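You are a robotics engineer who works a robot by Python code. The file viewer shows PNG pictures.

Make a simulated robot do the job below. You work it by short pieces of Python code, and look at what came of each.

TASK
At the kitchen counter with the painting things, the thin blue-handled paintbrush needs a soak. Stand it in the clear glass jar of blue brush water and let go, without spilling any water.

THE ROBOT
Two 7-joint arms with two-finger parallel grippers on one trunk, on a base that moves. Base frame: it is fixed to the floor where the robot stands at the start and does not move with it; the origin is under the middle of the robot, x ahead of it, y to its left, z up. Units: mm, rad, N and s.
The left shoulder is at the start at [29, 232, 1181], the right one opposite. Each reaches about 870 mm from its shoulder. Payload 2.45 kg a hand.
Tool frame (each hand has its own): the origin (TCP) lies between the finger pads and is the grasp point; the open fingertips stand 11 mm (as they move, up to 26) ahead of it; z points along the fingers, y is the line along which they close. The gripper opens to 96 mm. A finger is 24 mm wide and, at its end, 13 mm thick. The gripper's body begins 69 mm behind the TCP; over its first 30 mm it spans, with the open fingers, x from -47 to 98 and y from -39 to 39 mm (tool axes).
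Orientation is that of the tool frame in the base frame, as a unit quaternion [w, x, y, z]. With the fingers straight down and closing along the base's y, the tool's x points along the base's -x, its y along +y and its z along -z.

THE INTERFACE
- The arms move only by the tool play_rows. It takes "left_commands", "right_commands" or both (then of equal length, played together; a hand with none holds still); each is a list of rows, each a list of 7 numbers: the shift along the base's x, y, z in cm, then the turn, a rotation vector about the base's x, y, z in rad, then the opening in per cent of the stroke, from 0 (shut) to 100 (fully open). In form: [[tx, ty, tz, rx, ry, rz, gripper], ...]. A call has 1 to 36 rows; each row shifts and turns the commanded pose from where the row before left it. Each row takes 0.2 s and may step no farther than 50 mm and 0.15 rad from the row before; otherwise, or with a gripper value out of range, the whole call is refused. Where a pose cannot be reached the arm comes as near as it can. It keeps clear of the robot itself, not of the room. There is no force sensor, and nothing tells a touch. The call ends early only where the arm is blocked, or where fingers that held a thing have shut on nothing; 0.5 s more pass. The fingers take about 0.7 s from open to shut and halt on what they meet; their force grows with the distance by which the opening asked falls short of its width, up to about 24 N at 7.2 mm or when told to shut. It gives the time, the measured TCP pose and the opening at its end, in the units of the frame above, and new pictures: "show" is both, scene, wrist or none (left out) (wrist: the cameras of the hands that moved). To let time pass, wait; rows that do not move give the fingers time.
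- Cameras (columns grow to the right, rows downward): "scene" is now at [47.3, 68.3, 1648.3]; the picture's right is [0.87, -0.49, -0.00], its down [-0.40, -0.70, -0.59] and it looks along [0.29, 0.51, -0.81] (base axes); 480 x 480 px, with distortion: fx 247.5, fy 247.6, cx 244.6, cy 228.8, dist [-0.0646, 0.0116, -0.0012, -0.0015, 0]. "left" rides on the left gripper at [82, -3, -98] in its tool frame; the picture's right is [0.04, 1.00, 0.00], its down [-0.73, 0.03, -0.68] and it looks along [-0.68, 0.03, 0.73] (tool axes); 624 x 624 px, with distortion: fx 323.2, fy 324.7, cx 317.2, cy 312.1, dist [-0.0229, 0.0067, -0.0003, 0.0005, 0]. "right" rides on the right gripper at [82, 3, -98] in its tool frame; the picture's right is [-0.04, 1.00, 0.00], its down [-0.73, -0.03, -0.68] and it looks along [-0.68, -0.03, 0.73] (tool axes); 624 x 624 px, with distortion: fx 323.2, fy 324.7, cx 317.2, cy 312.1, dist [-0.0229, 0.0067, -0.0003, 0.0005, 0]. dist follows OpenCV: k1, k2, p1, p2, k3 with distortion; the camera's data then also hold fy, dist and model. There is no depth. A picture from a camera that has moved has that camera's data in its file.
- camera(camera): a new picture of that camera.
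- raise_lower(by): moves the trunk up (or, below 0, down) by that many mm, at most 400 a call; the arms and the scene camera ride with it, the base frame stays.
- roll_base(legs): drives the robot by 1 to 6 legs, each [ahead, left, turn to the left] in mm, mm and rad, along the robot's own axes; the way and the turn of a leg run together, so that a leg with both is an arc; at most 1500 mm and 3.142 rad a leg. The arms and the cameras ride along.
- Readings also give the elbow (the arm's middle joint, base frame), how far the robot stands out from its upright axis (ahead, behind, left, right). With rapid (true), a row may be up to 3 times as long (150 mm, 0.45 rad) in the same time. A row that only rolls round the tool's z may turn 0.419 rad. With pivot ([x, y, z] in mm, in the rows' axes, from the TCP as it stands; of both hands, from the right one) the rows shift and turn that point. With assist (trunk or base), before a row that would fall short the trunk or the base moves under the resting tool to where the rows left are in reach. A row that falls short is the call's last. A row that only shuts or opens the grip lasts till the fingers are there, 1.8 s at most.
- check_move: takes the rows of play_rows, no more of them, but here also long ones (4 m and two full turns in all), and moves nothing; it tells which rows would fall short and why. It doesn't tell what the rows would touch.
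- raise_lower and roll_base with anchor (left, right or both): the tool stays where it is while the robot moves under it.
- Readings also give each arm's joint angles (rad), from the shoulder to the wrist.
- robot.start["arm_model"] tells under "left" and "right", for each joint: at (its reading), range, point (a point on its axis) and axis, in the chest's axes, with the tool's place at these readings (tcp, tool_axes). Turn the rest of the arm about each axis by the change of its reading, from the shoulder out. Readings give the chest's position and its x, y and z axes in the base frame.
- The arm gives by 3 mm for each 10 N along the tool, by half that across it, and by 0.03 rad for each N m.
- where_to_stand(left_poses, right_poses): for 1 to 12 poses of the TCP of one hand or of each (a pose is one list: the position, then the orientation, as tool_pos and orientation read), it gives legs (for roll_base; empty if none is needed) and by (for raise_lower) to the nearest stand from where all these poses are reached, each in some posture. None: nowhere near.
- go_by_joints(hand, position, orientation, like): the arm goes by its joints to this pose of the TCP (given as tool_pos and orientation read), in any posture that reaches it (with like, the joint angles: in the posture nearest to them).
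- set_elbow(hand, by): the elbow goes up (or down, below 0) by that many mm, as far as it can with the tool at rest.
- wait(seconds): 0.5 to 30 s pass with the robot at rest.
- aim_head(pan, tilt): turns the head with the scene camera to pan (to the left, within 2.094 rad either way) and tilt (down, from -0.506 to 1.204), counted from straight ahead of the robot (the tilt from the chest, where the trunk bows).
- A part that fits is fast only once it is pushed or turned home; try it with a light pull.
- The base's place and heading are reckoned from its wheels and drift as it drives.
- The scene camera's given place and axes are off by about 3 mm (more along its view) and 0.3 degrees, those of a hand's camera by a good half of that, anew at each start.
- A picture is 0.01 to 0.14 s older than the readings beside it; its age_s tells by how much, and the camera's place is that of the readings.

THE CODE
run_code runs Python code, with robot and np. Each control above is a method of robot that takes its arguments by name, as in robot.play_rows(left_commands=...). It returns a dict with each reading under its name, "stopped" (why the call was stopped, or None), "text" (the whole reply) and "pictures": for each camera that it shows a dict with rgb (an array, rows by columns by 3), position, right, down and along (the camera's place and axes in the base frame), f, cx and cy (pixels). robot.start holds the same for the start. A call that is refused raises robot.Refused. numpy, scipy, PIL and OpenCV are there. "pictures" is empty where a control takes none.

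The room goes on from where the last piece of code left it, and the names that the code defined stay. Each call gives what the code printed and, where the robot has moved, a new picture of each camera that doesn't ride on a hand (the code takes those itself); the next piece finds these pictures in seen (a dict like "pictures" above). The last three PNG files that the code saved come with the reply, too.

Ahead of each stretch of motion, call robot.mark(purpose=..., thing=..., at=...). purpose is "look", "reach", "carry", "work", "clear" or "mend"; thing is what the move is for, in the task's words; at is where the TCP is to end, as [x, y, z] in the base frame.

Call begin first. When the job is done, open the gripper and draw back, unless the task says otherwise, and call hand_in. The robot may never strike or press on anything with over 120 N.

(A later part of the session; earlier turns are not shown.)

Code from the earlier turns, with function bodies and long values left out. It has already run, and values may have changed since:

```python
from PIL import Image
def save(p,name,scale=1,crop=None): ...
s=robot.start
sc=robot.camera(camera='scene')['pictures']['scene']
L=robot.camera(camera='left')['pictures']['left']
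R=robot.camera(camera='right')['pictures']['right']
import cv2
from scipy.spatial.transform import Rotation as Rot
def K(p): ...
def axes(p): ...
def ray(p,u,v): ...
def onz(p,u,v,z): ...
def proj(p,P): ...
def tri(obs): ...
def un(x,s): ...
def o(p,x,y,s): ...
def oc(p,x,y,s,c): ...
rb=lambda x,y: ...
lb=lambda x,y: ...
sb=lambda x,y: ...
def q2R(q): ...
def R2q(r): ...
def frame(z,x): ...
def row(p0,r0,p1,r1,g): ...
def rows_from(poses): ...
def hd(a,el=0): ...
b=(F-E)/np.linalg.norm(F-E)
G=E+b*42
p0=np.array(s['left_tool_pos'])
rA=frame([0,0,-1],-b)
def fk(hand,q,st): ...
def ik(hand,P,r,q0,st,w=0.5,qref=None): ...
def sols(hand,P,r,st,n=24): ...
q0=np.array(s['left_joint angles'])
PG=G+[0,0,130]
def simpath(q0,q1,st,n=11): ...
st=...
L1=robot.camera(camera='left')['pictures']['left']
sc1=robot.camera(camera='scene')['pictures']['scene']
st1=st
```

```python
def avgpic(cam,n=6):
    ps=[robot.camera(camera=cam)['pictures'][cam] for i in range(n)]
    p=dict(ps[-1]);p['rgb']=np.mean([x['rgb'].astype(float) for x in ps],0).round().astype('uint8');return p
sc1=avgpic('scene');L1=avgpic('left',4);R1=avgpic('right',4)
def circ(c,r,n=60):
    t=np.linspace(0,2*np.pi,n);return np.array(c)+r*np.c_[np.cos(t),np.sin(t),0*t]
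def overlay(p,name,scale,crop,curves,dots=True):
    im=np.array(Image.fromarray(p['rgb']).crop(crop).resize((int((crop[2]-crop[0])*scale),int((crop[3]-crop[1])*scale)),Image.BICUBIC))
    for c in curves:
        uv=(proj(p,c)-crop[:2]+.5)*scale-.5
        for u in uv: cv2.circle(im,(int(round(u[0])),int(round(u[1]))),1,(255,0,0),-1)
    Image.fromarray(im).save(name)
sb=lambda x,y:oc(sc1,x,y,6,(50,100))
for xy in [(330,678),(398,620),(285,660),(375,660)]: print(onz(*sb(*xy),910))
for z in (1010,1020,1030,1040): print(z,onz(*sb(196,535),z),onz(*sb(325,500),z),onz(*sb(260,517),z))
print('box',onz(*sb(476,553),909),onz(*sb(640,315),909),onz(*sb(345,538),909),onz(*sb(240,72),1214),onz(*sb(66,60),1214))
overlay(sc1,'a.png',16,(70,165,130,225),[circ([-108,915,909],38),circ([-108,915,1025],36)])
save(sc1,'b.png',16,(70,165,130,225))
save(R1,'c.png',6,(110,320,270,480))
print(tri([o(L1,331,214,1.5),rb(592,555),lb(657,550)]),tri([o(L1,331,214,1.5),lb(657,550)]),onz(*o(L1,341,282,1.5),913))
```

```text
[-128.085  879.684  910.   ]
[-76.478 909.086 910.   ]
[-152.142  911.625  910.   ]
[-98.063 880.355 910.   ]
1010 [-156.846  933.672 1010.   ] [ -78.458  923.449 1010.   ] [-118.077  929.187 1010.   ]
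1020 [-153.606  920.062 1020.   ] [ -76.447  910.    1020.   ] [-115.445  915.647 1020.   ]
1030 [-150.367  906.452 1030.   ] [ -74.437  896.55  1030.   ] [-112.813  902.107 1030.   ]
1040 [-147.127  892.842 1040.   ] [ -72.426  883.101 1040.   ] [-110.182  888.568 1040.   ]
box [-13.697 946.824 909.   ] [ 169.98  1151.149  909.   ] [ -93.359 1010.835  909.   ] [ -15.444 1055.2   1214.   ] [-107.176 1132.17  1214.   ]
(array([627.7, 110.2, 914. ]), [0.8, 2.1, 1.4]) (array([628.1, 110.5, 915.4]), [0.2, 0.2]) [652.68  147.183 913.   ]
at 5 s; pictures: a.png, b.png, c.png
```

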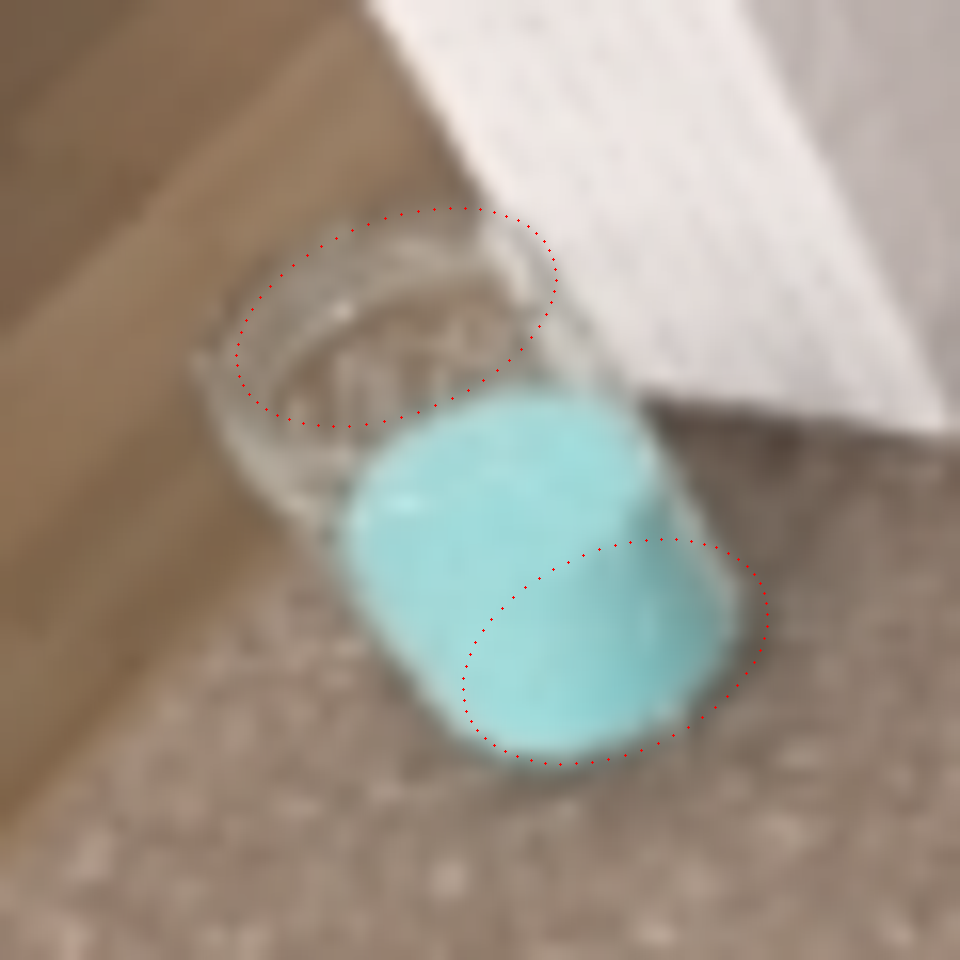

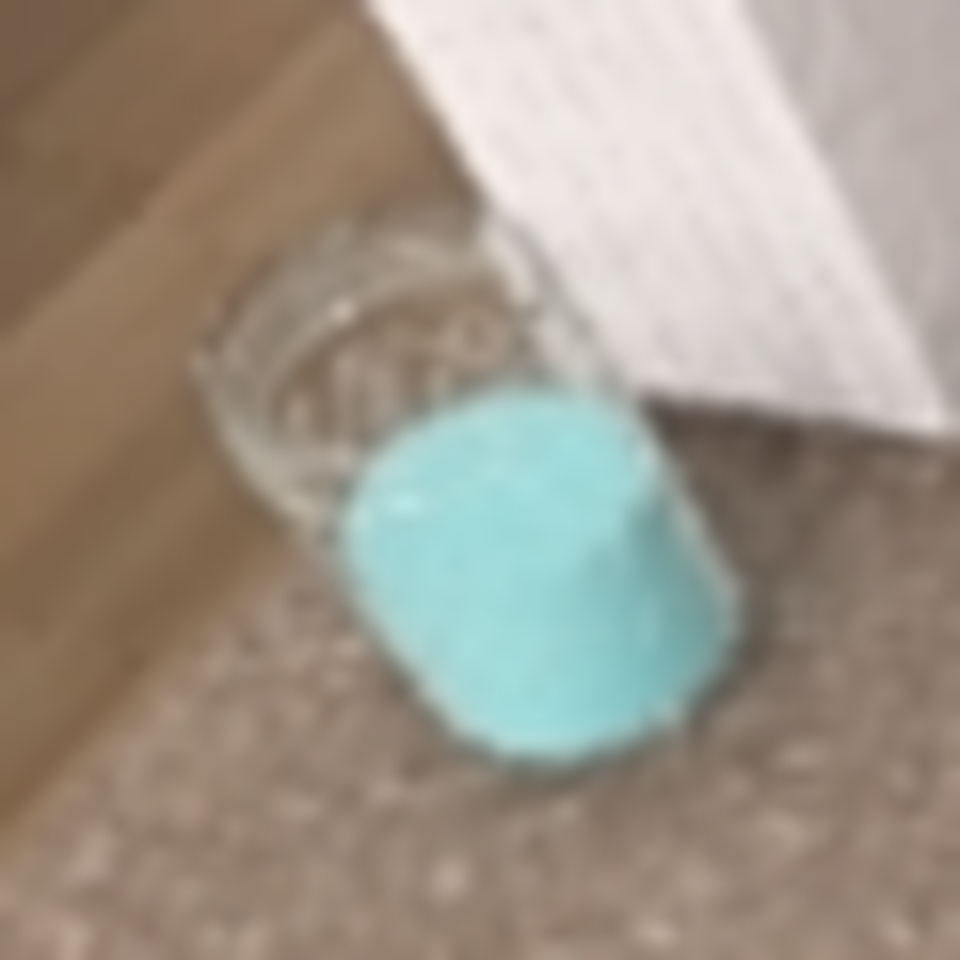

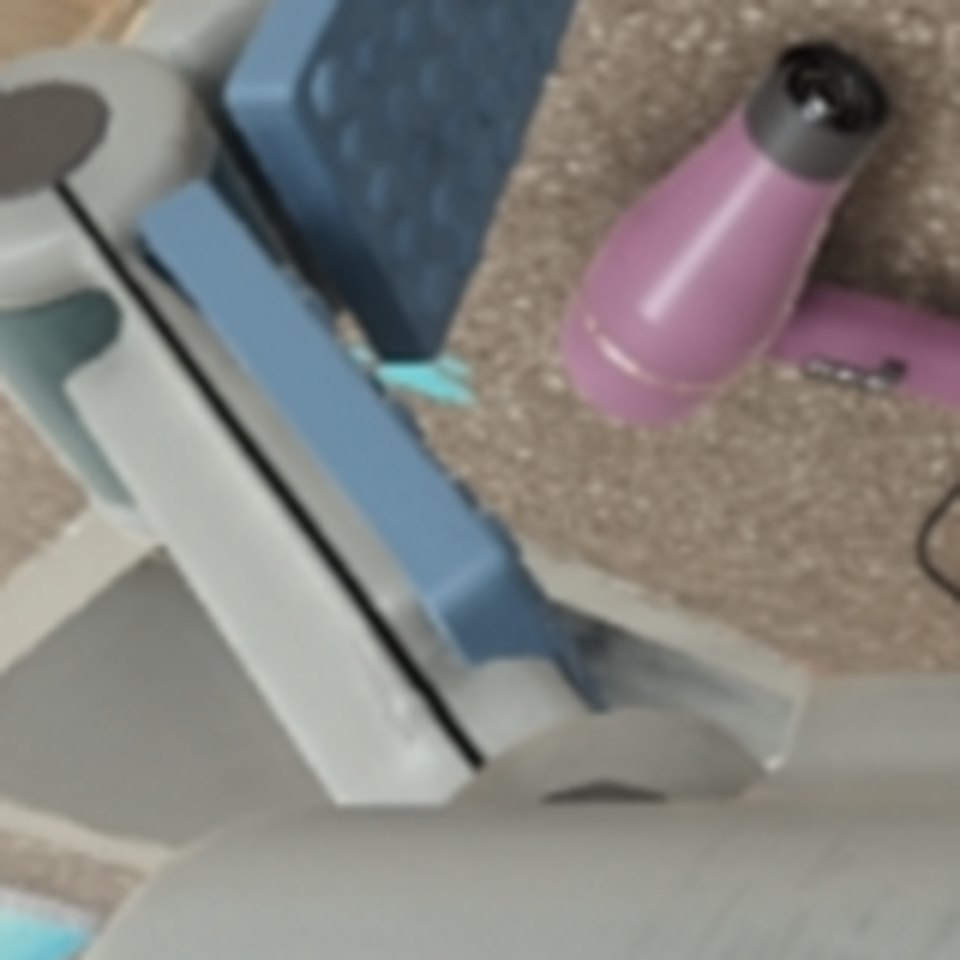

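```python
from scipy.spatial.transform import Slerp
def seg(pa,ra,ga,pb,rb_,gb,n,ease=True):
    t=np.linspace(0,1,n+1)
    if ease: t=0.5*t+0.5*(3*t**2-2*t**3)
    sl=Slerp([0,1],Rot.concatenate([ra,rb_]));pa=np.array(pa,float);pb=np.array(pb,float)
    return [(pa+(pb-pa)*u,sl(min(u,1)),ga+(gb-ga)*u) for u in t]
def cur(st): return np.array(st['left_tool_pos'],float),q2R(st['left_orientation'])
G=np.array([554,-2,912.])+b*38
p,r=cur(st)
rows=rows_from(seg(p,r,100,[G[0],G[1],985],rA,28,8))
c=robot.check_move(left_commands=rows);print(c['text'])
if 'every row' in c['text']:
    st=robot.play_rows(left_commands=rows);print(st['text']);st2=st
    L2=avgpic('left',4);save(L2,'a.png',1.5)
```

```text
every row is in reach
time: 8.1
left_tool_pos: [573.8, 28.4, 983.9]
left_orientation: [-0.001, -0.475, 0.88, -0.001]
left_opening: 26.7
left_joint angles: [1.73, 0.211, -1.728, 1.211, 1.723, -1.485, 1.974]
left_elbow: [369.3, 271.2, 1214.7]
right_tool_pos: [384.0, 4.9, 1322.7]
right_orientation: [-0.001, -0.001, 1.0, 0.001]
right_opening: 96.2
right_joint angles: [2.306, 0.202, -1.424, 1.375, -0.922, 1.934, -1.794]
right_elbow: [288.6, -271.9, 1403.4]
left joints allow a turn about the tool's z of: [4.887, -1.047]
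trunk travel left (down, up): [-349.0, 218.0]
robot x, y, heading: [-2.0, 0.8, -0.001]
stands out: [626.0, 293.0, 349.0, 341.0]
chest position: [13.8, -0.0, 1180.5]
chest axes: [[0.9989, 0.0, -0.0463], [0.0, 1.0, -0.0002], [0.0463, 0.0002, 0.9989]]
head pan, tilt: [1.054, 0.937]
at 8 s; pictures: scene, a.png
```

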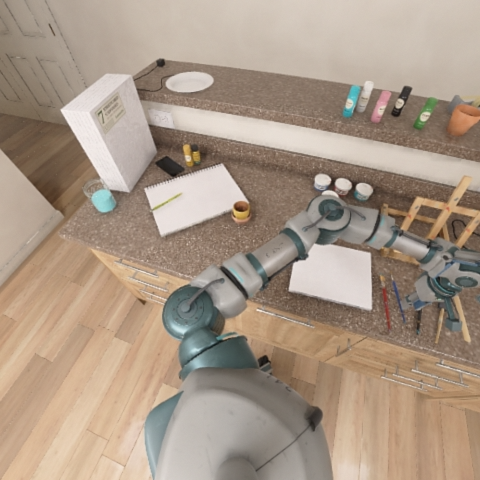

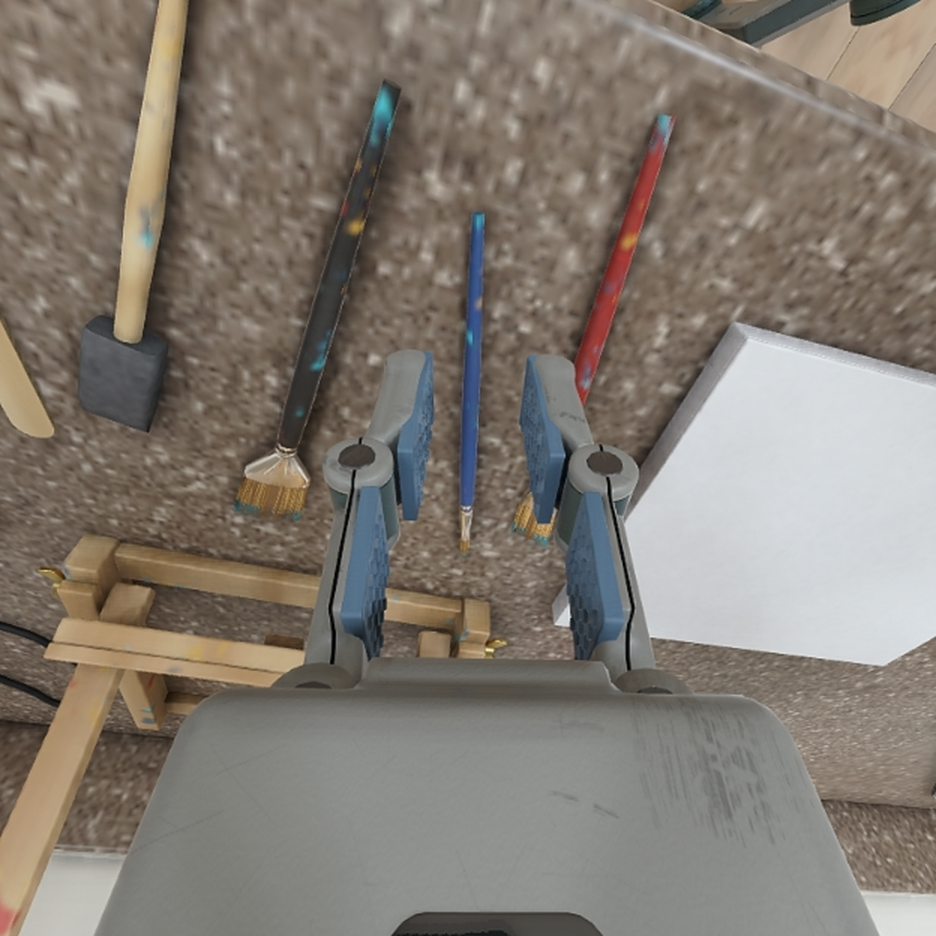

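```python
def ortho(p,c,z,half=15,res=.6):
    g=np.arange(-half,half,res);X,Y=np.meshgrid(g+c[0],g+c[1])
    uv=proj(p,np.c_[X.ravel(),Y.ravel(),np.full(X.size,z)]).astype('float32')
    return cv2.remap(p['rgb'].mean(2).astype('float32'),uv[:,0].reshape(X.shape),uv[:,1].reshape(X.shape),cv2.INTER_CUBIC)
for c in [(615,50),(635,80),(660,105),(650,-15),(680,20)]:
  for nm,A in (('L1',L1),('L0',L),('R',R)):
    best=[]
    for z in np.arange(900,922,.5):
        a=ortho(A,c,z,12+3.6);bb=ortho(L2,c,z,12)
        m=cv2.matchTemplate(a,bb,cv2.TM_CCOEFF_NORMED);i=np.unravel_index(m.argmax(),m.shape)
        best.append((m[6,6],z,m.max(),(i[1]-6,i[0]-6)))
    print(c,nm,max(best))
print('ferr',tri([o(L1,331,214,1.5),o(L2,467,507,1.5)]),tri([lb(657,550),o(L2,467,507,1.5)]))
print('end',tri([lb(201,341),o(L2,479,213,1.5)]),onz(*o(L2,479,213,1.5),913))
def toolcam(p,st):
    P,r=cur(st);q=dict(p);ri=r.inv()
    q['position']=ri.apply(p['position']-P)
    for k in('right','down','along'):q[k]=ri.apply(p[k])
    return q
def onplane(p,u,v,ax,val):
    o_,d=ray(p,u,v);return o_+d*(val-o_[ax])/d[ax]
T2=toolcam(L2,st2);T1=toolcam(L1,st1)
save(L2,'a.png',6,(240,200,400,360));save(L1,'b.png',6,(100,230,260,390))
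```

```text
(615, 50) L1 (np.float32(0.38611144), np.float64(900.0), np.float32(0.50894815), (np.int64(-6), np.int64(-3)))
(615, 50) L0 (np.float32(0.5702061), np.float64(900.5), np.float32(0.6115178), (np.int64(4), np.int64(6)))
(615, 50) R (np.float32(0.337924), np.float64(900.0), np.float32(0.4953687), (np.int64(-6), np.int64(-3)))
(635, 80) L1 (np.float32(0.4533155), np.float64(908.0), np.float32(0.4533155), (np.int64(0), np.int64(0)))
(635, 80) L0 (np.float32(0.22727354), np.float64(921.5), np.float32(0.29137084), (np.int64(3), np.int64(-1)))
(635, 80) R (np.float32(0.17919175), np.float64(916.0), np.float32(0.39605322), (np.int64(-6), np.int64(5)))
(660, 105) L1 (np.float32(0.30168974), np.float64(908.0), np.float32(0.3286008), (np.int64(-1), np.int64(0)))
(660, 105) L0 (np.float32(0.31209818), np.float64(909.0), np.float32(0.33854273), (np.int64(1), np.int64(0)))
(660, 105) R (np.float32(-0.023450388), np.float64(900.0), np.float32(0.1896294), (np.int64(-3), np.int64(6)))
(650, -15) L1 (np.float32(0.36788887), np.float64(906.5), np.float32(0.37087244), (np.int64(0), np.int64(-1)))
(650, -15) L0 (np.float32(0.40573913), np.float64(909.5), np.float32(0.84485346), (np.int64(5), np.int64(0)))
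(650, -15) R (np.float32(0.5287165), np.float64(921.5), np.float32(0.9037047), (np.int64(-6), np.int64(3)))
(680, 20) L1 (np.float32(0.9268511), np.float64(908.0), np.float32(0.93440473), (np.int64(1), np.int64(-1)))
(680, 20) L0 (np.float32(0.64141285), np.float64(914.0), np.float32(0.7222621), (np.int64(-6), np.int64(-2)))
(680, 20) R (np.float32(0.7840948), np.float64(910.0), np.float32(0.9213854), (np.int64(-6), np.int64(-2)))
ferr (array([628.1, 110.4, 915.3]), [0.2, 0.2]) (array([628.3, 110.4, 915.3]), [0.0, 0.0])
end (array([555.3,  -1.9, 912.4]), [1.1, 1.1]) [554.183  -2.538 913.   ]
at 8 s; pictures: a.png, b.png
```

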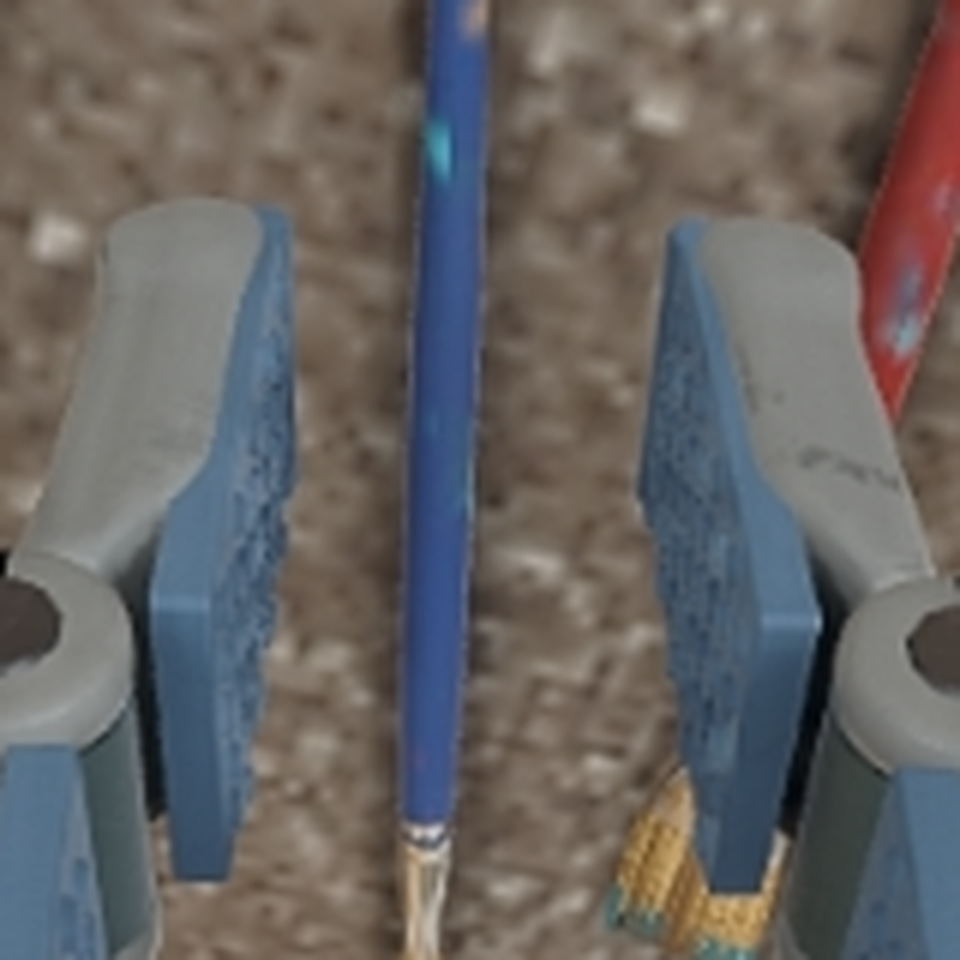

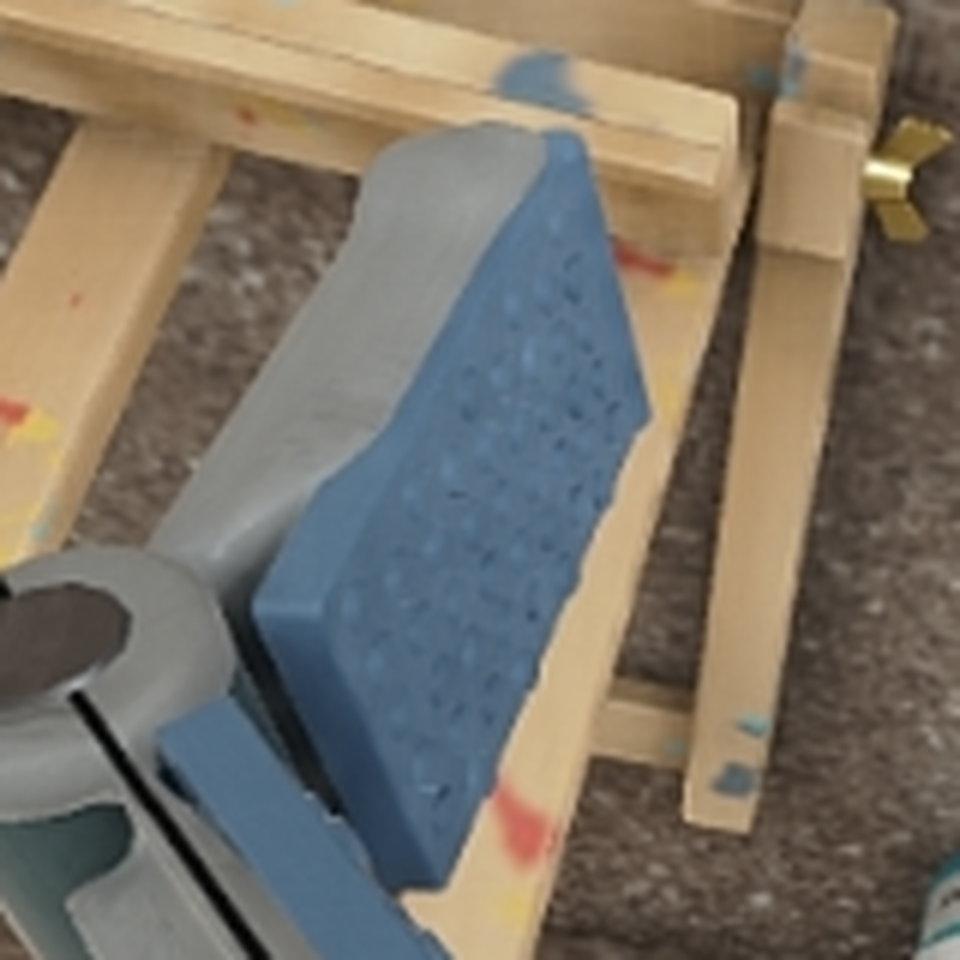

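```python
c2=(240,200);c1=(100,230)
print('open near',onplane(*oc(T1,580,138,6,c1),0,12),onplane(*oc(T1,580,138,6,c1),1,-48),'far',onplane(*oc(T1,652,417,6,c1),0,-12),onplane(*oc(T1,652,417,6,c1),1,-48))
print('27 near',onplane(*oc(T2,288,214,6,c2),0,12),onplane(*oc(T2,673,226,6,c2),0,12),'far',onplane(*oc(T2,297,480,6,c2),0,-12),onplane(*oc(T2,637,497,6,c2),0,-12))
print('brush in tool',cur(st2)[1].inv().apply(np.array([onz(*o(L2,x,y,1.5),913) for x,y in [(479,213),(475,300),(469,300),(482,300),(467,507),(462,420),(478,420)]])-cur(st2)[0]))
# ortho mosaics
cc=(610,50);res=.5;half=110
O2=ortho(L2,cc,910,half,res);O1=ortho(L1,cc,910,half,res);O0=ortho(L,cc,910,half,res)
Image.fromarray(np.clip(np.hstack([O2,O1,O0])*1.3,0,255).astype('uint8')).save('a.png')
def hp(a): return cv2.GaussianBlur(a,(0,0),1.5)-cv2.GaussianBlur(a,(0,0),8)
for nm,A,OA in (('L1',L1,O1),('L0',L,O0)):
    a=hp(OA);bb=hp(O2)
    for y in range(30,410,24):
        for x in range(30,410,24):
            t=bb[y-16:y+16,x-16:x+16];w=a[y-26:y+26,x-26:x+26]
            if O2[y-16:y+16,x-16:x+16].std()>22 or w.std()<.5: continue
            m=cv2.matchTemplate(w,t,cv2.TM_CCOEFF_NORMED);i,j=np.unravel_index(m.argmax(),m.shape)
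            if m.max()>.82 and 0<i<20 and 0<j<20:
                dx=j-10+.5*(m[i,j-1]-m[i,j+1])/(m[i,j-1]-2*m[i,j]+m[i,j+1]);dy=i-10+.5*(m[i-1,j]-m[i+1,j])/(m[i-1,j]-2*m[i,j]+m[i+1,j])
                P=np.array([cc[0]-half+x*res,cc[1]-half+y*res,910]);Q=P+[dx*res,dy*res,0]
                print(nm,round(float(m.max()),2),tri([(L2,*proj(L2,P)[0]),(A,*proj(A,Q)[0])]))
```

```text
open near [ 12.    -46.545  10.407] [  9.692 -48.     13.949] far [-12.    -46.428  10.892] [-15.359 -48.     14.745]
27 near [ 12.    -13.023  24.641] [12.    14.283 24.916] far [-12.    -12.865  25.503] [-12.     14.124  24.735]
brush in tool [[  36.436   -0.521   70.999]
 [   7.643   -0.655   70.922]
 [   7.555   -2.812   70.923]
 [   7.745    1.861   70.92 ]
 [-101.123   -0.444   70.627]
 [ -46.118   -4.168   70.779]
 [ -45.833    2.767   70.774]]
L1 0.92 (array([660.9,  -8.6, 907.5]), [0.1, 0.1])
L1 0.99 (array([672.9,  -8.6, 907.8]), [0.1, 0.1])
L1 0.99 (array([684.9,  -8.6, 907.9]), [0.0, 0.0])
L1 0.98 (array([697.1,  -8.6, 907.8]), [0.0, 0.0])
L1 0.95 (array([660.6,   3.5, 907.9]), [0.1, 0.1])
L1 0.99 (array([672.9,   3.6, 907.7]), [0.0, 0.0])
L1 0.99 (array([685. ,   3.6, 907.8]), [0.0, 0.0])
L1 0.99 (array([697.1,   3.6, 907.8]), [0.0, 0.0])
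L1 0.9 (array([672.6,  15.5, 908.3]), [0.2, 0.2])
L1 0.99 (array([684.9,  15.7, 907.9]), [0.0, 0.0])
L1 0.99 (array([697.1,  15.7, 907.9]), [0.0, 0.0])
L1 0.96 (array([624.2,  27.8, 908. ]), [0.1, 0.1])
L1 0.97 (array([636.3,  27.8, 908.1]), [0.1, 0.1])
L1 0.98 (array([648.3,  39.9, 908.1]), [0.1, 0.1])
L1 0.9 (array([575.6,  51.9, 908.5]), [0.2, 0.2])
L1 0.85 (array([599.9,  51.7, 908.8]), [0.4, 0.4])
L1 0.85 (array([587.7,  63.5, 909.2]), [0.4, 0.4])
L1 0.82 (array([515.1,  76.2, 908.3]), [0.2, 0.2])
L1 0.98 (array([527.1,  76.3, 908.2]), [0.2, 0.2])
L1 0.83 (array([600.1,  75.9, 908.8]), [0.6, 0.6])
L1 0.89 (array([611.8,  75.2, 909.8]), [0.7, 0.7])
L1 0.88 (array([624.2,  76.3, 908.1]), [0.2, 0.2])
L1 0.82 (array([696.8,  76.3, 908.2]), [0.0, 0.0])
L1 0.87 (array([515.2,  88.1, 908.7]), [0.4, 0.4])
L1 0.99 (array([527.1,  88.3, 908.3]), [0.2, 0.2])
L1 0.96 (array([539.3,  88.4, 908.1]), [0.2, 0.2])
L1 0.97 (array([599.8,  88.3, 908.3]), [0.2, 0.2])
L1 0.87 (array([612. ,  87.6, 909.2]), [0.6, 0.6])
L1 0.91 (array([624.2,  88.3, 908.2]), [0.2, 0.2])
L1 0.83 (array([636.2,  88.4, 908.2]), [0.1, 0.1])
L1 0.95 (array([527.2, 100.2, 908.6]), [0.2, 0.2])
L1 0.99 (array([539.2, 100.5, 908.2]), [0.2, 0.2])
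L1 0.99 (array([599.9, 100.6, 908.1]), [0.1, 0.1])
L1 0.87 (array([612.1, 100.4, 908.4]), [0.3, 0.3])
L1 0.94 (array([636.2, 100.4, 908.3]), [0.2, 0.2])
L1 0.88 (array([539.4, 112.2, 908.8]), [0.3, 0.3])
L1 0.99 (array([612. , 112.6, 908.2]), [0.1, 0.1])
L1 0.96 (array([648.4, 112.6, 908.2]), [0.2, 0.2])
L1 0.89 (array([612. , 124.5, 908.4]), [0.3, 0.3])
L1 0.9 (array([624.1, 124.2, 908.8]), [0.5, 0.5])
L1 0.98 (array([660.4, 124.8, 908.2]), [0.1, 0.1])
L1 0.93 (array([672.4, 124.6, 908.3]), [0.1, 0.1])
L1 0.82 (array([684.3, 124.3, 908.6]), [0.1, 0.1])
L1 0.97 (array([624.1, 136.7, 908.3]), [0.2, 0.2])
L1 0.95 (array([660.4, 136.8, 908.3]), [0.1, 0.1])
L1 1.0 (array([672.5, 136.9, 908.2]), [0.0, 0.0])
L1 0.99 (array([684.6, 136.8, 908.3]), [0.0, 0.0])
L0 0.88 (array([612.4, -44.8, 909.2]), [1.0, 1.0])
L0 0.94 (array([624.6, -44.8, 909.2]), [1.0, 1.0])
L0 0.94 (array([636.8, -44.8, 909. ]), [1.0, 1.0])
L0 0.97 (array([539.9, -32.5, 910.1]), [1.0, 1.0])
L0 0.88 (array([552. , -32.5, 910.1]), [1.2, 1.2])
L0 0.87 (array([624.7, -32.7, 909.2]), [1.1, 1.1])
L0 0.94 (array([636.9, -32.7, 909. ]), [1.1, 1.1])
L0 0.96 (array([649. , -32.8, 908.8]), [1.0, 1.0])
L0 0.92 (array([661.1, -32.8, 908.9]), [1.0, 1.0])
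L0 0.93 (array([515.9, -20.5, 910. ]), [1.1, 1.1])
L0 0.98 (array([527.9, -20.5, 910. ]), [1.0, 1.0])
L0 0.98 (array([539.9, -20.5, 909.9]), [1.1, 1.1])
L0 0.96 (array([552. , -20.5, 909.8]), [1.1, 1.1])
L0 0.86 (array([636.8, -20.6, 909. ]), [1.0, 1.0])
L0 0.95 (array([648.9, -20.7, 908.9]), [1.0, 1.0])
L0 0.92 (array([661. , -20.7, 908.9]), [1.0, 1.0])
L0 0.95 (array([673.2, -20.7, 908.8]), [1.0, 1.0])
L0 0.97 (array([515.9,  -8.5, 910. ]), [1.1, 1.1])
L0 0.97 (array([527.9,  -8.5, 909.9]), [1.0, 1.0])
L0 0.97 (array([540. ,  -8.4, 909.7]), [1.1, 1.1])
L0 0.95 (array([576.2,  -8.5, 909.6]), [1.1, 1.1])
L0 0.94 (array([588.2,  -8.5, 909.5]), [1.0, 1.0])
L0 0.89 (array([660.9,  -8.6, 908.9]), [0.9, 0.9])
L0 0.93 (array([673.2,  -8.6, 908.9]), [1.0, 1.0])
L0 0.94 (array([685.4,  -8.6, 908.7]), [1.0, 1.0])
L0 0.95 (array([515.9,   3.6, 909.9]), [1.1, 1.1])
L0 0.98 (array([527.9,   3.6, 909.8]), [1.0, 1.0])
L0 0.94 (array([540. ,   3.6, 909.6]), [1.1, 1.1])
L0 0.96 (array([576.2,   3.6, 909.4]), [1.1, 1.1])
L0 0.96 (array([588.2,   3.6, 909.4]), [1.1, 1.1])
L0 0.95 (array([600.4,   3.6, 909.2]), [1.0, 1.0])
L0 0.92 (array([685.3,   3.5, 908.8]), [0.9, 0.9])
L0 0.94 (array([697.5,   3.5, 908.7]), [0.9, 0.9])
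L0 0.96 (array([527.9,  15.6, 909.7]), [1.0, 1.0])
L0 0.97 (array([540. ,  15.6, 909.6]), [1.0, 1.0])
L0 0.89 (array([552. ,  15.7, 909.4]), [1.0, 1.0])
L0 0.88 (array([588.3,  15.7, 909.4]), [1.1, 1.1])
L0 0.89 (array([600.4,  15.7, 909.2]), [1.0, 1.0])
L0 0.95 (array([612.5,  15.7, 909.1]), [1.0, 1.0])
L0 0.92 (array([697.2,  15.6, 908.9]), [0.8, 0.8])
L0 0.98 (array([540. ,  27.7, 909.6]), [1.1, 1.1])
L0 0.94 (array([552.1,  27.7, 909.5]), [1.1, 1.1])
L0 0.93 (array([624.7,  27.8, 909.1]), [1.1, 1.1])
L0 0.88 (array([636.9,  27.8, 909. ]), [1.1, 1.1])
L0 0.92 (array([552.1,  39.8, 909.4]), [1.1, 1.1])
L0 0.97 (array([564.1,  39.8, 909.4]), [1.1, 1.1])
L0 0.92 (array([648.8,  39.8, 909.1]), [1.0, 1.0])
L0 0.94 (array([516. ,  63.9, 909.5]), [1.1, 1.1])
L0 0.92 (array([528.1,  75.9, 909.6]), [1.2, 1.2])
L0 0.94 (array([540.1,  88.2, 909.3]), [1.2, 1.2])
L0 0.88 (array([600.5,  88.4, 909. ]), [1.1, 1.1])
L0 0.84 (array([612.7, 112.5, 909.1]), [1.2, 1.2])
L0 0.92 (array([624.6, 136.7, 909. ]), [1.0, 1.0])
at 8 s; pictures: a.png
```

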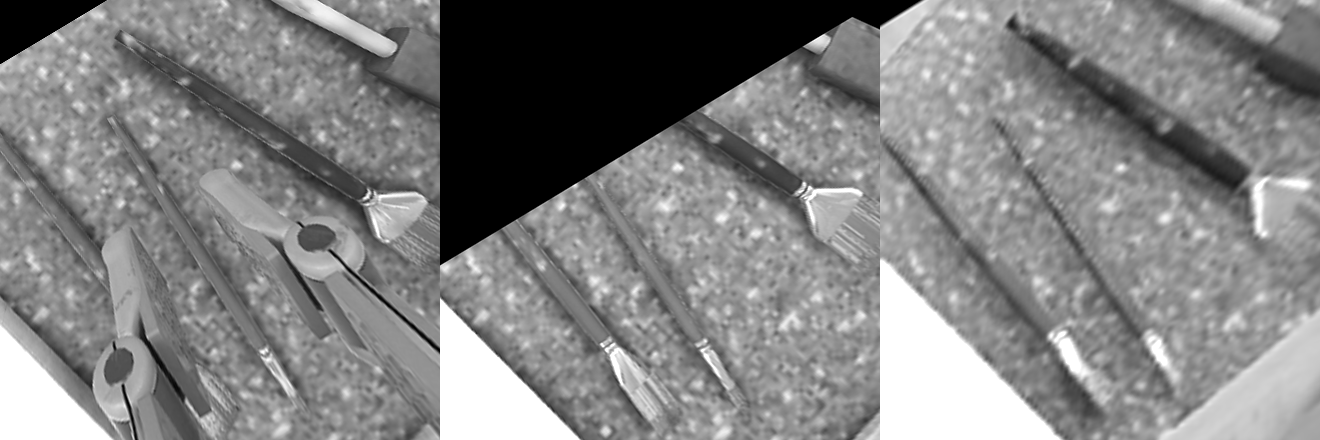

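```python
p,r=cur(st)
T=p+[1.0,-.66,0]+2*b;T[2]=935.0
st=robot.play_rows(left_commands=rows_from(seg(p,r,28,T,r,22,4)));print(st['stopped'],st['left_tool_pos'],st['left_orientation'],st['left_opening'],T);st3=st
L3=avgpic('left',3);save(L3,'a.png',3,(160,130,480,450))
```

```text
None [576.6, 30.3, 937.0] [-0.002, -0.475, 0.88, 0.0] 21.9 [575.897  29.412 935.   ]
at 9 s; pictures: scene, a.png
```

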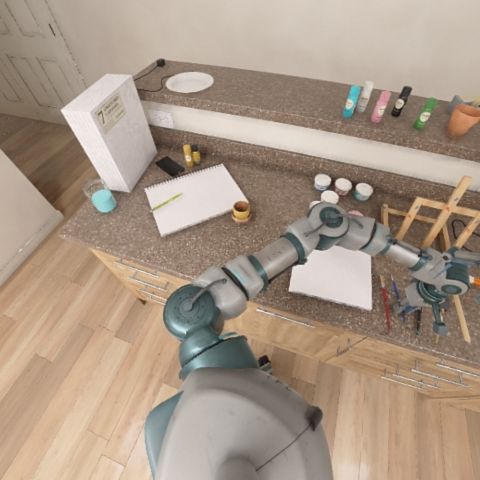

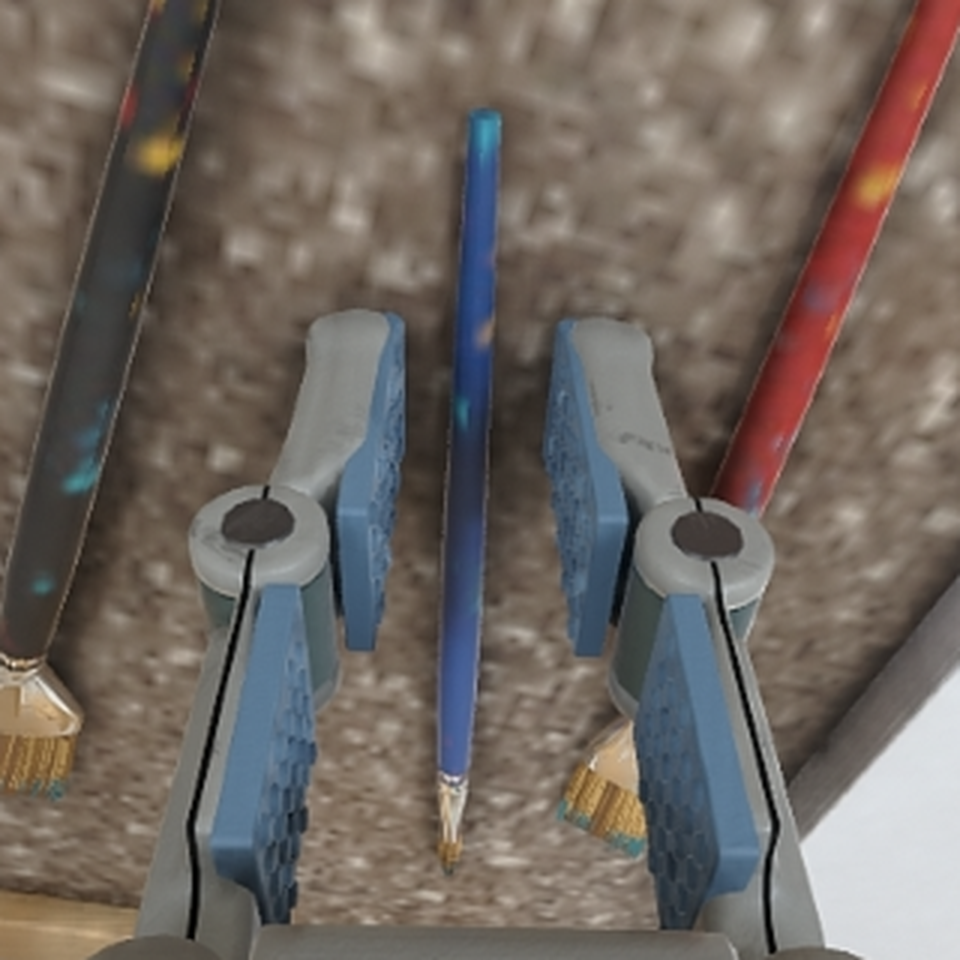

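```python
def stereo(A,B,cc,z0,half=80,res=.5,th=.95):
    OA=ortho(A,cc,z0,half,res);OB=ortho(B,cc,z0,half,res);a=hp(OA);bb=hp(OB);n=OA.shape[0];out=[]
    for y in range(30,n-30,16):
        for x in range(30,n-30,16):
            t=bb[y-16:y+16,x-16:x+16];w=a[y-26:y+26,x-26:x+26]
            if OB[y-16:y+16,x-16:x+16].std()>22 or w.std()<.5 or t.std()<.5: continue
            m=cv2.matchTemplate(w,t,cv2.TM_CCOEFF_NORMED);i,j=np.unravel_index(m.argmax(),m.shape)
            if m.max()>th and 0<i<20 and 0<j<20:
                dx=j-10+.5*(m[i,j-1]-m[i,j+1])/(m[i,j-1]-2*m[i,j]+m[i,j+1]);dy=i-10+.5*(m[i-1,j]-m[i+1,j])/(m[i-1,j]-2*m[i,j]+m[i+1,j])
                P=np.array([cc[0]-half+x*res,cc[1]-half+y*res,z0]);Q=P+[dx*res,dy*res,0]
                X,e=tri([(B,*proj(B,P)[0]),(A,*proj(A,Q)[0])]);out.append([*X,e[0]])
    return np.array(out)
for A in (L2,L1):
    X=stereo(A,L3,(590,40),908.5,110);print(len(X),np.percentile(X[:,2],[10,50,90]),np.median(X[:,3]))
T3=toolcam(L3,st3);c3=(160,130)
print(onplane(*oc(T3,402,318,3,c3),0,12),onplane(*oc(T3,559,324,3,c3),0,12))
print(tri([oc(L3,485,336,3,c3),o(L2,479,303,1.5)]),tri([oc(L3,453,775,3,c3),o(L2,467,507,1.5)]))
print(robot.camera(camera='left')['text'])
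```

```text
198 [910.37 911.3  914.96] 0.1
36 [908.8 909.  909.1] 0.1
[12.    -9.729 22.739] [12.    12.161 22.619]
(array([568. ,  20.6, 919.6]), [0.1, 0.1]) (array([628.1, 109.6, 916.1]), [0.3, 0.3])
taken
at 9 s; pictures: none, as the robot has not moved
```

```python
TC=toolcam(L,s);print(TC['position'],T1['position'],T2['position'],T3['position'])
def tcp_from(p):
    Rm=axes(p).T@axes(TC);r=Rot.from_matrix(Rm);return p['position']-r.apply(TC['position']),r
for p_ in (L1,L2,L3,robot.camera(camera='left')['pictures']['left']): print(tcp_from(p_)[0],np.round(R2q(tcp_from(p_)[1]),4))
L3=avgpic('left',3)
for A in (L2,L1):
    X=stereo(A,L3,(590,40),908.5,110);print(len(X),np.percentile(X[:,2],[10,50,90]),np.median(X[:,3]))
```

```text
[ 81.893  -1.704 -97.977] [ 81.829  -2.509 -96.742] [ 81.609  -3.355 -97.677] [ 80.521  -2.683 -97.622]
[ 545.697  150.378 1149.07 ] [-0.001 -0.475  0.88   0.   ]
[574.813  27.75  983.385] [-0.003 -0.475  0.88   0.   ]
[577.692  30.863 936.398] [-0.004 -0.475  0.88   0.001]
[577.692  30.863 936.398] [-0.004 -0.475  0.88   0.001]
197 [910.36 911.3  914.74] 0.1
36 [908.8 909.  909.1] 0.1
at 9 s; pictures: none, as the robot has not moved
```

```python
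st=robot.play_rows(left_commands=[[0.05,-0.035,-0.17,0,0,0,14],[0,0,0,0,0,0,7],[0,0,0,0,0,0,0],[0,0,0,0,0,0,0]]);print(st['text']);st4=st
L4=avgpic('left',3);save(L4,'a.png',3,(160,130,480,450))
```

```text
time: 10.5
left_tool_pos: [578.0, 30.5, 934.7]
left_orientation: [-0.003, -0.476, 0.88, 0.0]
left_opening: 5.9
left_joint angles: [1.663, 0.199, -1.775, 1.178, 1.695, -1.41, 1.957]
left_elbow: [369.7, 268.9, 1194.2]
right_tool_pos: [383.9, 5.0, 1322.7]
right_orientation: [-0.001, -0.001, 1.0, 0.001]
right_opening: 96.2
right_joint angles: [2.304, 0.202, -1.424, 1.377, -0.922, 1.932, -1.794]
right_elbow: [288.6, -271.9, 1403.4]
left joints allow a turn about the tool's z of: [4.887, -1.047]
trunk travel left (down, up): [-349.0, 218.0]
robot x, y, heading: [-2.0, 0.8, -0.001]
stands out: [632.0, 293.0, 346.0, 341.0]
chest position: [13.2, 0.5, 1181.2]
chest axes: [[0.999, 0.0, -0.0458], [0.0, 1.0, -0.0002], [0.0458, 0.0002, 0.999]]
head pan, tilt: [1.054, 0.937]
at 11 s; pictures: scene, a.png
```

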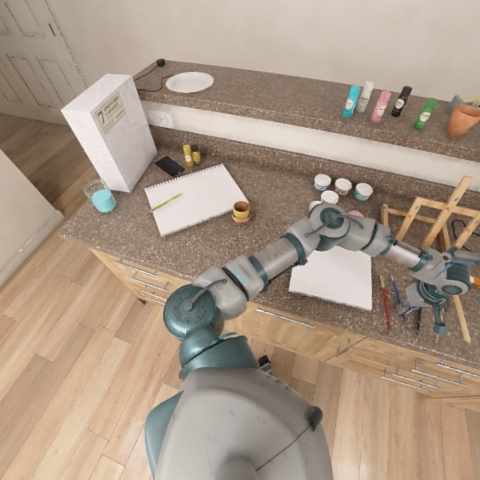

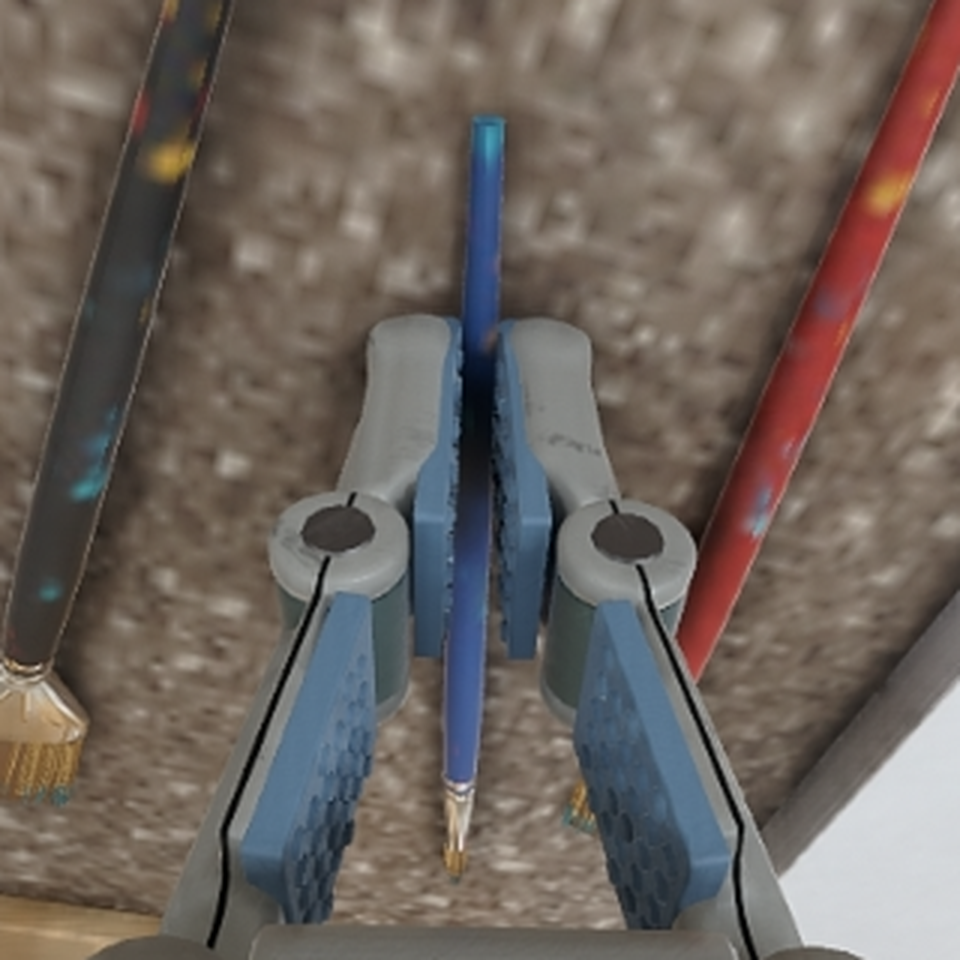

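```python
JAR=np.array([-113,913.])
p,r=cur(st);qg=np.array(st['left_joint angles'])
from scipy.interpolate import CubicSpline
def carry(p,r,h,el,zt,n=30,back=0,mid=([470,340],[240,640])):
    rJ=frame(hd(h,el),[0,0,1]);Jp=np.r_[JAR,zt]-rJ.apply([0,0,23])-hd(h)*back
    W=np.array([p,[*mid[0],.45*p[2]+.55*zt],[*mid[1],zt],Jp]);d=np.r_[0,np.cumsum(np.linalg.norm(np.diff(W,axis=0),axis=1))];cs=CubicSpline(d/d[-1],W,bc_type='natural')
    t=np.linspace(0,1,n+1);t=.4*t+.6*(3*t**2-2*t**3);sl=Slerp([0,1],Rot.concatenate([r,rJ]))
    return [(cs(u),sl(min(u,1)),0) for u in t]
for h in (110,125,140):
    ps=carry(p+[0,0,150],r,h,0,1205)
    print(h,robot.check_move(left_commands=rows_from([(p,r,0)]+ps+[(ps[-1][0]-[0,0,145],ps[-1][1],0)]))['text'])
    for up in (0,170):
        sx=dict(st);sx['chest position']=np.array(st['chest position'])+[0,0,up];q=qg
        for i,(P,rr_,g) in enumerate(ps+[(ps[-1][0]-[0,0,k],ps[-1][1],0) for k in (30,60,90,120,145)]):
            q,e=ik('left',P,rr_,q,sx,2)
            if i%5==0: print('  ',up,i,q.round(2),round(e,1),fk('left',q,sx)[2][3].round())
```

```text
110 left hand would fall short: row 13, 14, 15, 16, 17, 18, 19, 20, 21, 22, 23, 24, 25, 26, 27, 28, 29, 30, 31, 32 (row 13: joint 3, 6 at its end (1 is at the shoulder); short by 24.0 mm and 0.052 rad; another posture of the arm reaches the last pose; with assist the robot looks for a place from which the rows are in reach)
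   0 0 [ 1.86  0.19 -1.67  1.1   1.82 -1.63  1.91] 0.0 [ 363.  263. 1264.]
   0 5 [ 1.89  0.43 -1.66  1.21  1.92 -1.86  1.62] 0.0 [ 343.  344. 1269.]
   0 10 [ 2.27  0.62 -2.29  1.29  2.2  -2.    0.95] 0.0 [ 273.  411. 1345.]
   0 15 [ 2.46  0.94 -2.56  1.48  1.73 -2.    0.26] 119.9 [ 191.  497. 1327.]
   0 20 [ 0.28  2.24 -0.57  1.87  1.22 -2.   -0.5 ] 0.1 [   8.  508. 1384.]
   0 25 [ 0.5   2.5  -1.3   1.94  0.71 -1.36 -0.72] 0.0 [ -77.  459. 1416.]
   0 30 [ 0.63  2.51 -1.69  1.74  0.25 -0.99 -0.66] 0.0 [-116.  457. 1397.]
   0 35 [ 0.79  2.23 -1.96  1.67  0.09 -1.2  -0.46] 0.0 [-105.  518. 1313.]
   170 0 [ 1.63  0.19 -1.79  1.15  1.68 -1.38  1.94] 0.0 [ 373.  266. 1350.]
   170 5 [ 1.67  0.45 -1.78  1.29  1.8  -1.57  1.62] 0.0 [ 352.  352. 1363.]
   170 10 [ 1.74  0.78 -1.85  1.39  1.83 -1.92  1.1 ] 0.0 [ 294.  449. 1379.]
   170 15 [ 2.22  1.05 -2.56  1.6   1.68 -2.    0.43] 13.1 [ 197.  519. 1438.]
   170 20 [ 2.2   1.57 -2.56  1.49  0.69 -2.   -0.48] 99.8 [  60.  573. 1342.]
   170 25 [ 0.51  2.13 -1.54  1.88  0.53 -1.5  -0.38] 0.0 [ -40.  536. 1493.]
   170 30 [ 0.46  2.09 -1.92  1.64  0.19 -1.19 -0.18] 0.0 [ -39.  541. 1482.]
   170 35 [ 0.47  1.66 -2.14  1.34  0.32 -1.23  0.04] 0.0 [  14.  574. 1349.]
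125 left hand would fall short: row 13, 14, 15, 16, 17, 18, 19, 20, 21, 22, 23, 24, 25, 26, 27, 28, 29, 30, 31, 32 (row 13: joint 3, 6 at its end (1 is at the shoulder); short by 26.0 mm and 0.052 rad; another posture of the arm reaches the last pose; with assist the robot looks for a place from which the rows are in reach)
   0 0 [ 1.86  0.19 -1.67  1.1   1.82 -1.63  1.91] 0.0 [ 363.  263. 1264.]
   0 5 [ 1.89  0.44 -1.65  1.22  1.93 -1.84  1.64] 0.0 [ 342.  348. 1268.]
   0 10 [ 2.25  0.65 -2.26  1.26  2.24 -2.    0.99] 0.0 [ 272.  419. 1339.]
   0 15 [ 2.45  0.96 -2.56  1.45  1.85 -2.    0.35] 125.0 [ 190.  500. 1323.]
   0 20 [ 1.96  0.9  -2.56  0.04  1.07 -1.98 -1.35] 148.9 [ 251.  488. 1236.]
   0 25 [ 2.05  1.26 -2.56  0.04  0.77 -1.42 -1.6 ] 165.6 [ 150.  551. 1212.]
   0 30 [ 2.67  1.52 -2.56  0.04 -0.01 -0.92 -1.65] 150.2 [  69.  571. 1201.]
   0 35 [ 0.22  1.32 -2.03  0.04  1.51 -0.91 -1.12] 136.4 [  36.  556. 1072.]
   170 0 [ 1.63  0.19 -1.79  1.15  1.68 -1.38  1.94] 0.0 [ 373.  266. 1350.]
   170 5 [ 1.66  0.47 -1.77  1.3   1.8  -1.56  1.64] 0.0 [ 350.  357. 1361.]
   170 10 [ 1.73  0.8  -1.82  1.37  1.87 -1.9   1.12] 0.0 [ 290.  455. 1374.]
   170 15 [ 2.21  1.05 -2.56  1.51  1.8  -2.    0.44] 13.1 [ 199.  518. 1436.]
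   170 20 [ 2.1   1.43 -2.56  1.29  0.98 -2.   -0.42] 96.6 [ 100.  567. 1362.]
   170 25 [ 0.53  2.04 -1.43  1.73  0.75 -1.65 -0.52] 0.0 [ -27.  549. 1468.]
   170 30 [ 0.46  2.03 -1.77  1.54  0.53 -1.28 -0.43] 0.0 [ -27.  550. 1467.]
   170 35 [ 0.43  1.63 -1.96  1.23  0.63 -1.24 -0.23] 0.0 [  23.  574. 1340.]
140 left hand would fall short: row 13, 14, 15, 16, 17, 18, 19, 20, 21, 22, 23, 24, 25, 26, 27, 28, 29, 30, 31, 32 (row 13: joint 3, 6 at its end (1 is at the shoulder); short by 25.0 mm and 0.052 rad; another posture of the arm reaches the last pose; with assist the robot looks for a place from which the rows are in reach)
   0 0 [ 1.86  0.19 -1.67  1.1   1.82 -1.63  1.91] 0.0 [ 363.  263. 1264.]
   0 5 [ 1.88  0.46 -1.64  1.23  1.94 -1.82  1.66] 0.0 [ 340.  353. 1266.]
   0 10 [ 2.23  0.69 -2.21  1.25  2.26 -2.    1.04] 0.0 [ 269.  429. 1330.]
   0 15 [ 2.45  0.98 -2.56  1.43  1.96 -2.    0.45] 128.1 [ 186.  505. 1319.]
   0 20 [ 1.95  0.94 -2.56  0.04  1.08 -2.   -1.31] 121.9 [ 242.  497. 1231.]
   0 25 [ 2.    1.25 -2.56  0.04  0.78 -1.59 -1.57] 122.7 [ 154.  550. 1207.]
   0 30 [ 2.19  1.48 -2.56  0.04  0.44 -1.18 -1.61] 106.6 [  84.  570. 1188.]
   0 35 [ 0.45  1.34 -1.98  0.04  1.4  -1.16 -1.27] 95.1 [  60.  558. 1082.]
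   170 0 [ 1.63  0.19 -1.79  1.15  1.68 -1.38  1.94] 0.0 [ 373.  266. 1350.]
   170 5 [ 1.66  0.48 -1.76  1.31  1.81 -1.54  1.65] 0.0 [ 348.  362. 1360.]
   170 10 [ 1.71  0.83 -1.79  1.36  1.9  -1.88  1.15] 0.0 [ 284.  462. 1370.]
   170 15 [ 2.2   1.05 -2.56  1.43  1.9  -2.    0.46] 13.7 [ 198.  520. 1433.]
   170 20 [ 2.02  1.33 -2.56  1.08  1.2  -2.   -0.43] 92.1 [ 129.  559. 1368.]
   170 25 [ 0.51  1.94 -1.32  1.51  0.92 -1.78 -0.62] 0.0 [  -6.  561. 1442.]
   170 30 [ 0.42  1.93 -1.64  1.33  0.81 -1.39 -0.64] 0.0 [  -7.  561. 1439.]
   170 35 [ 0.36  1.54 -1.79  0.98  0.92 -1.29 -0.5 ] 0.0 [  37.  572. 1311.]
at 11 s; pictures: scene
```

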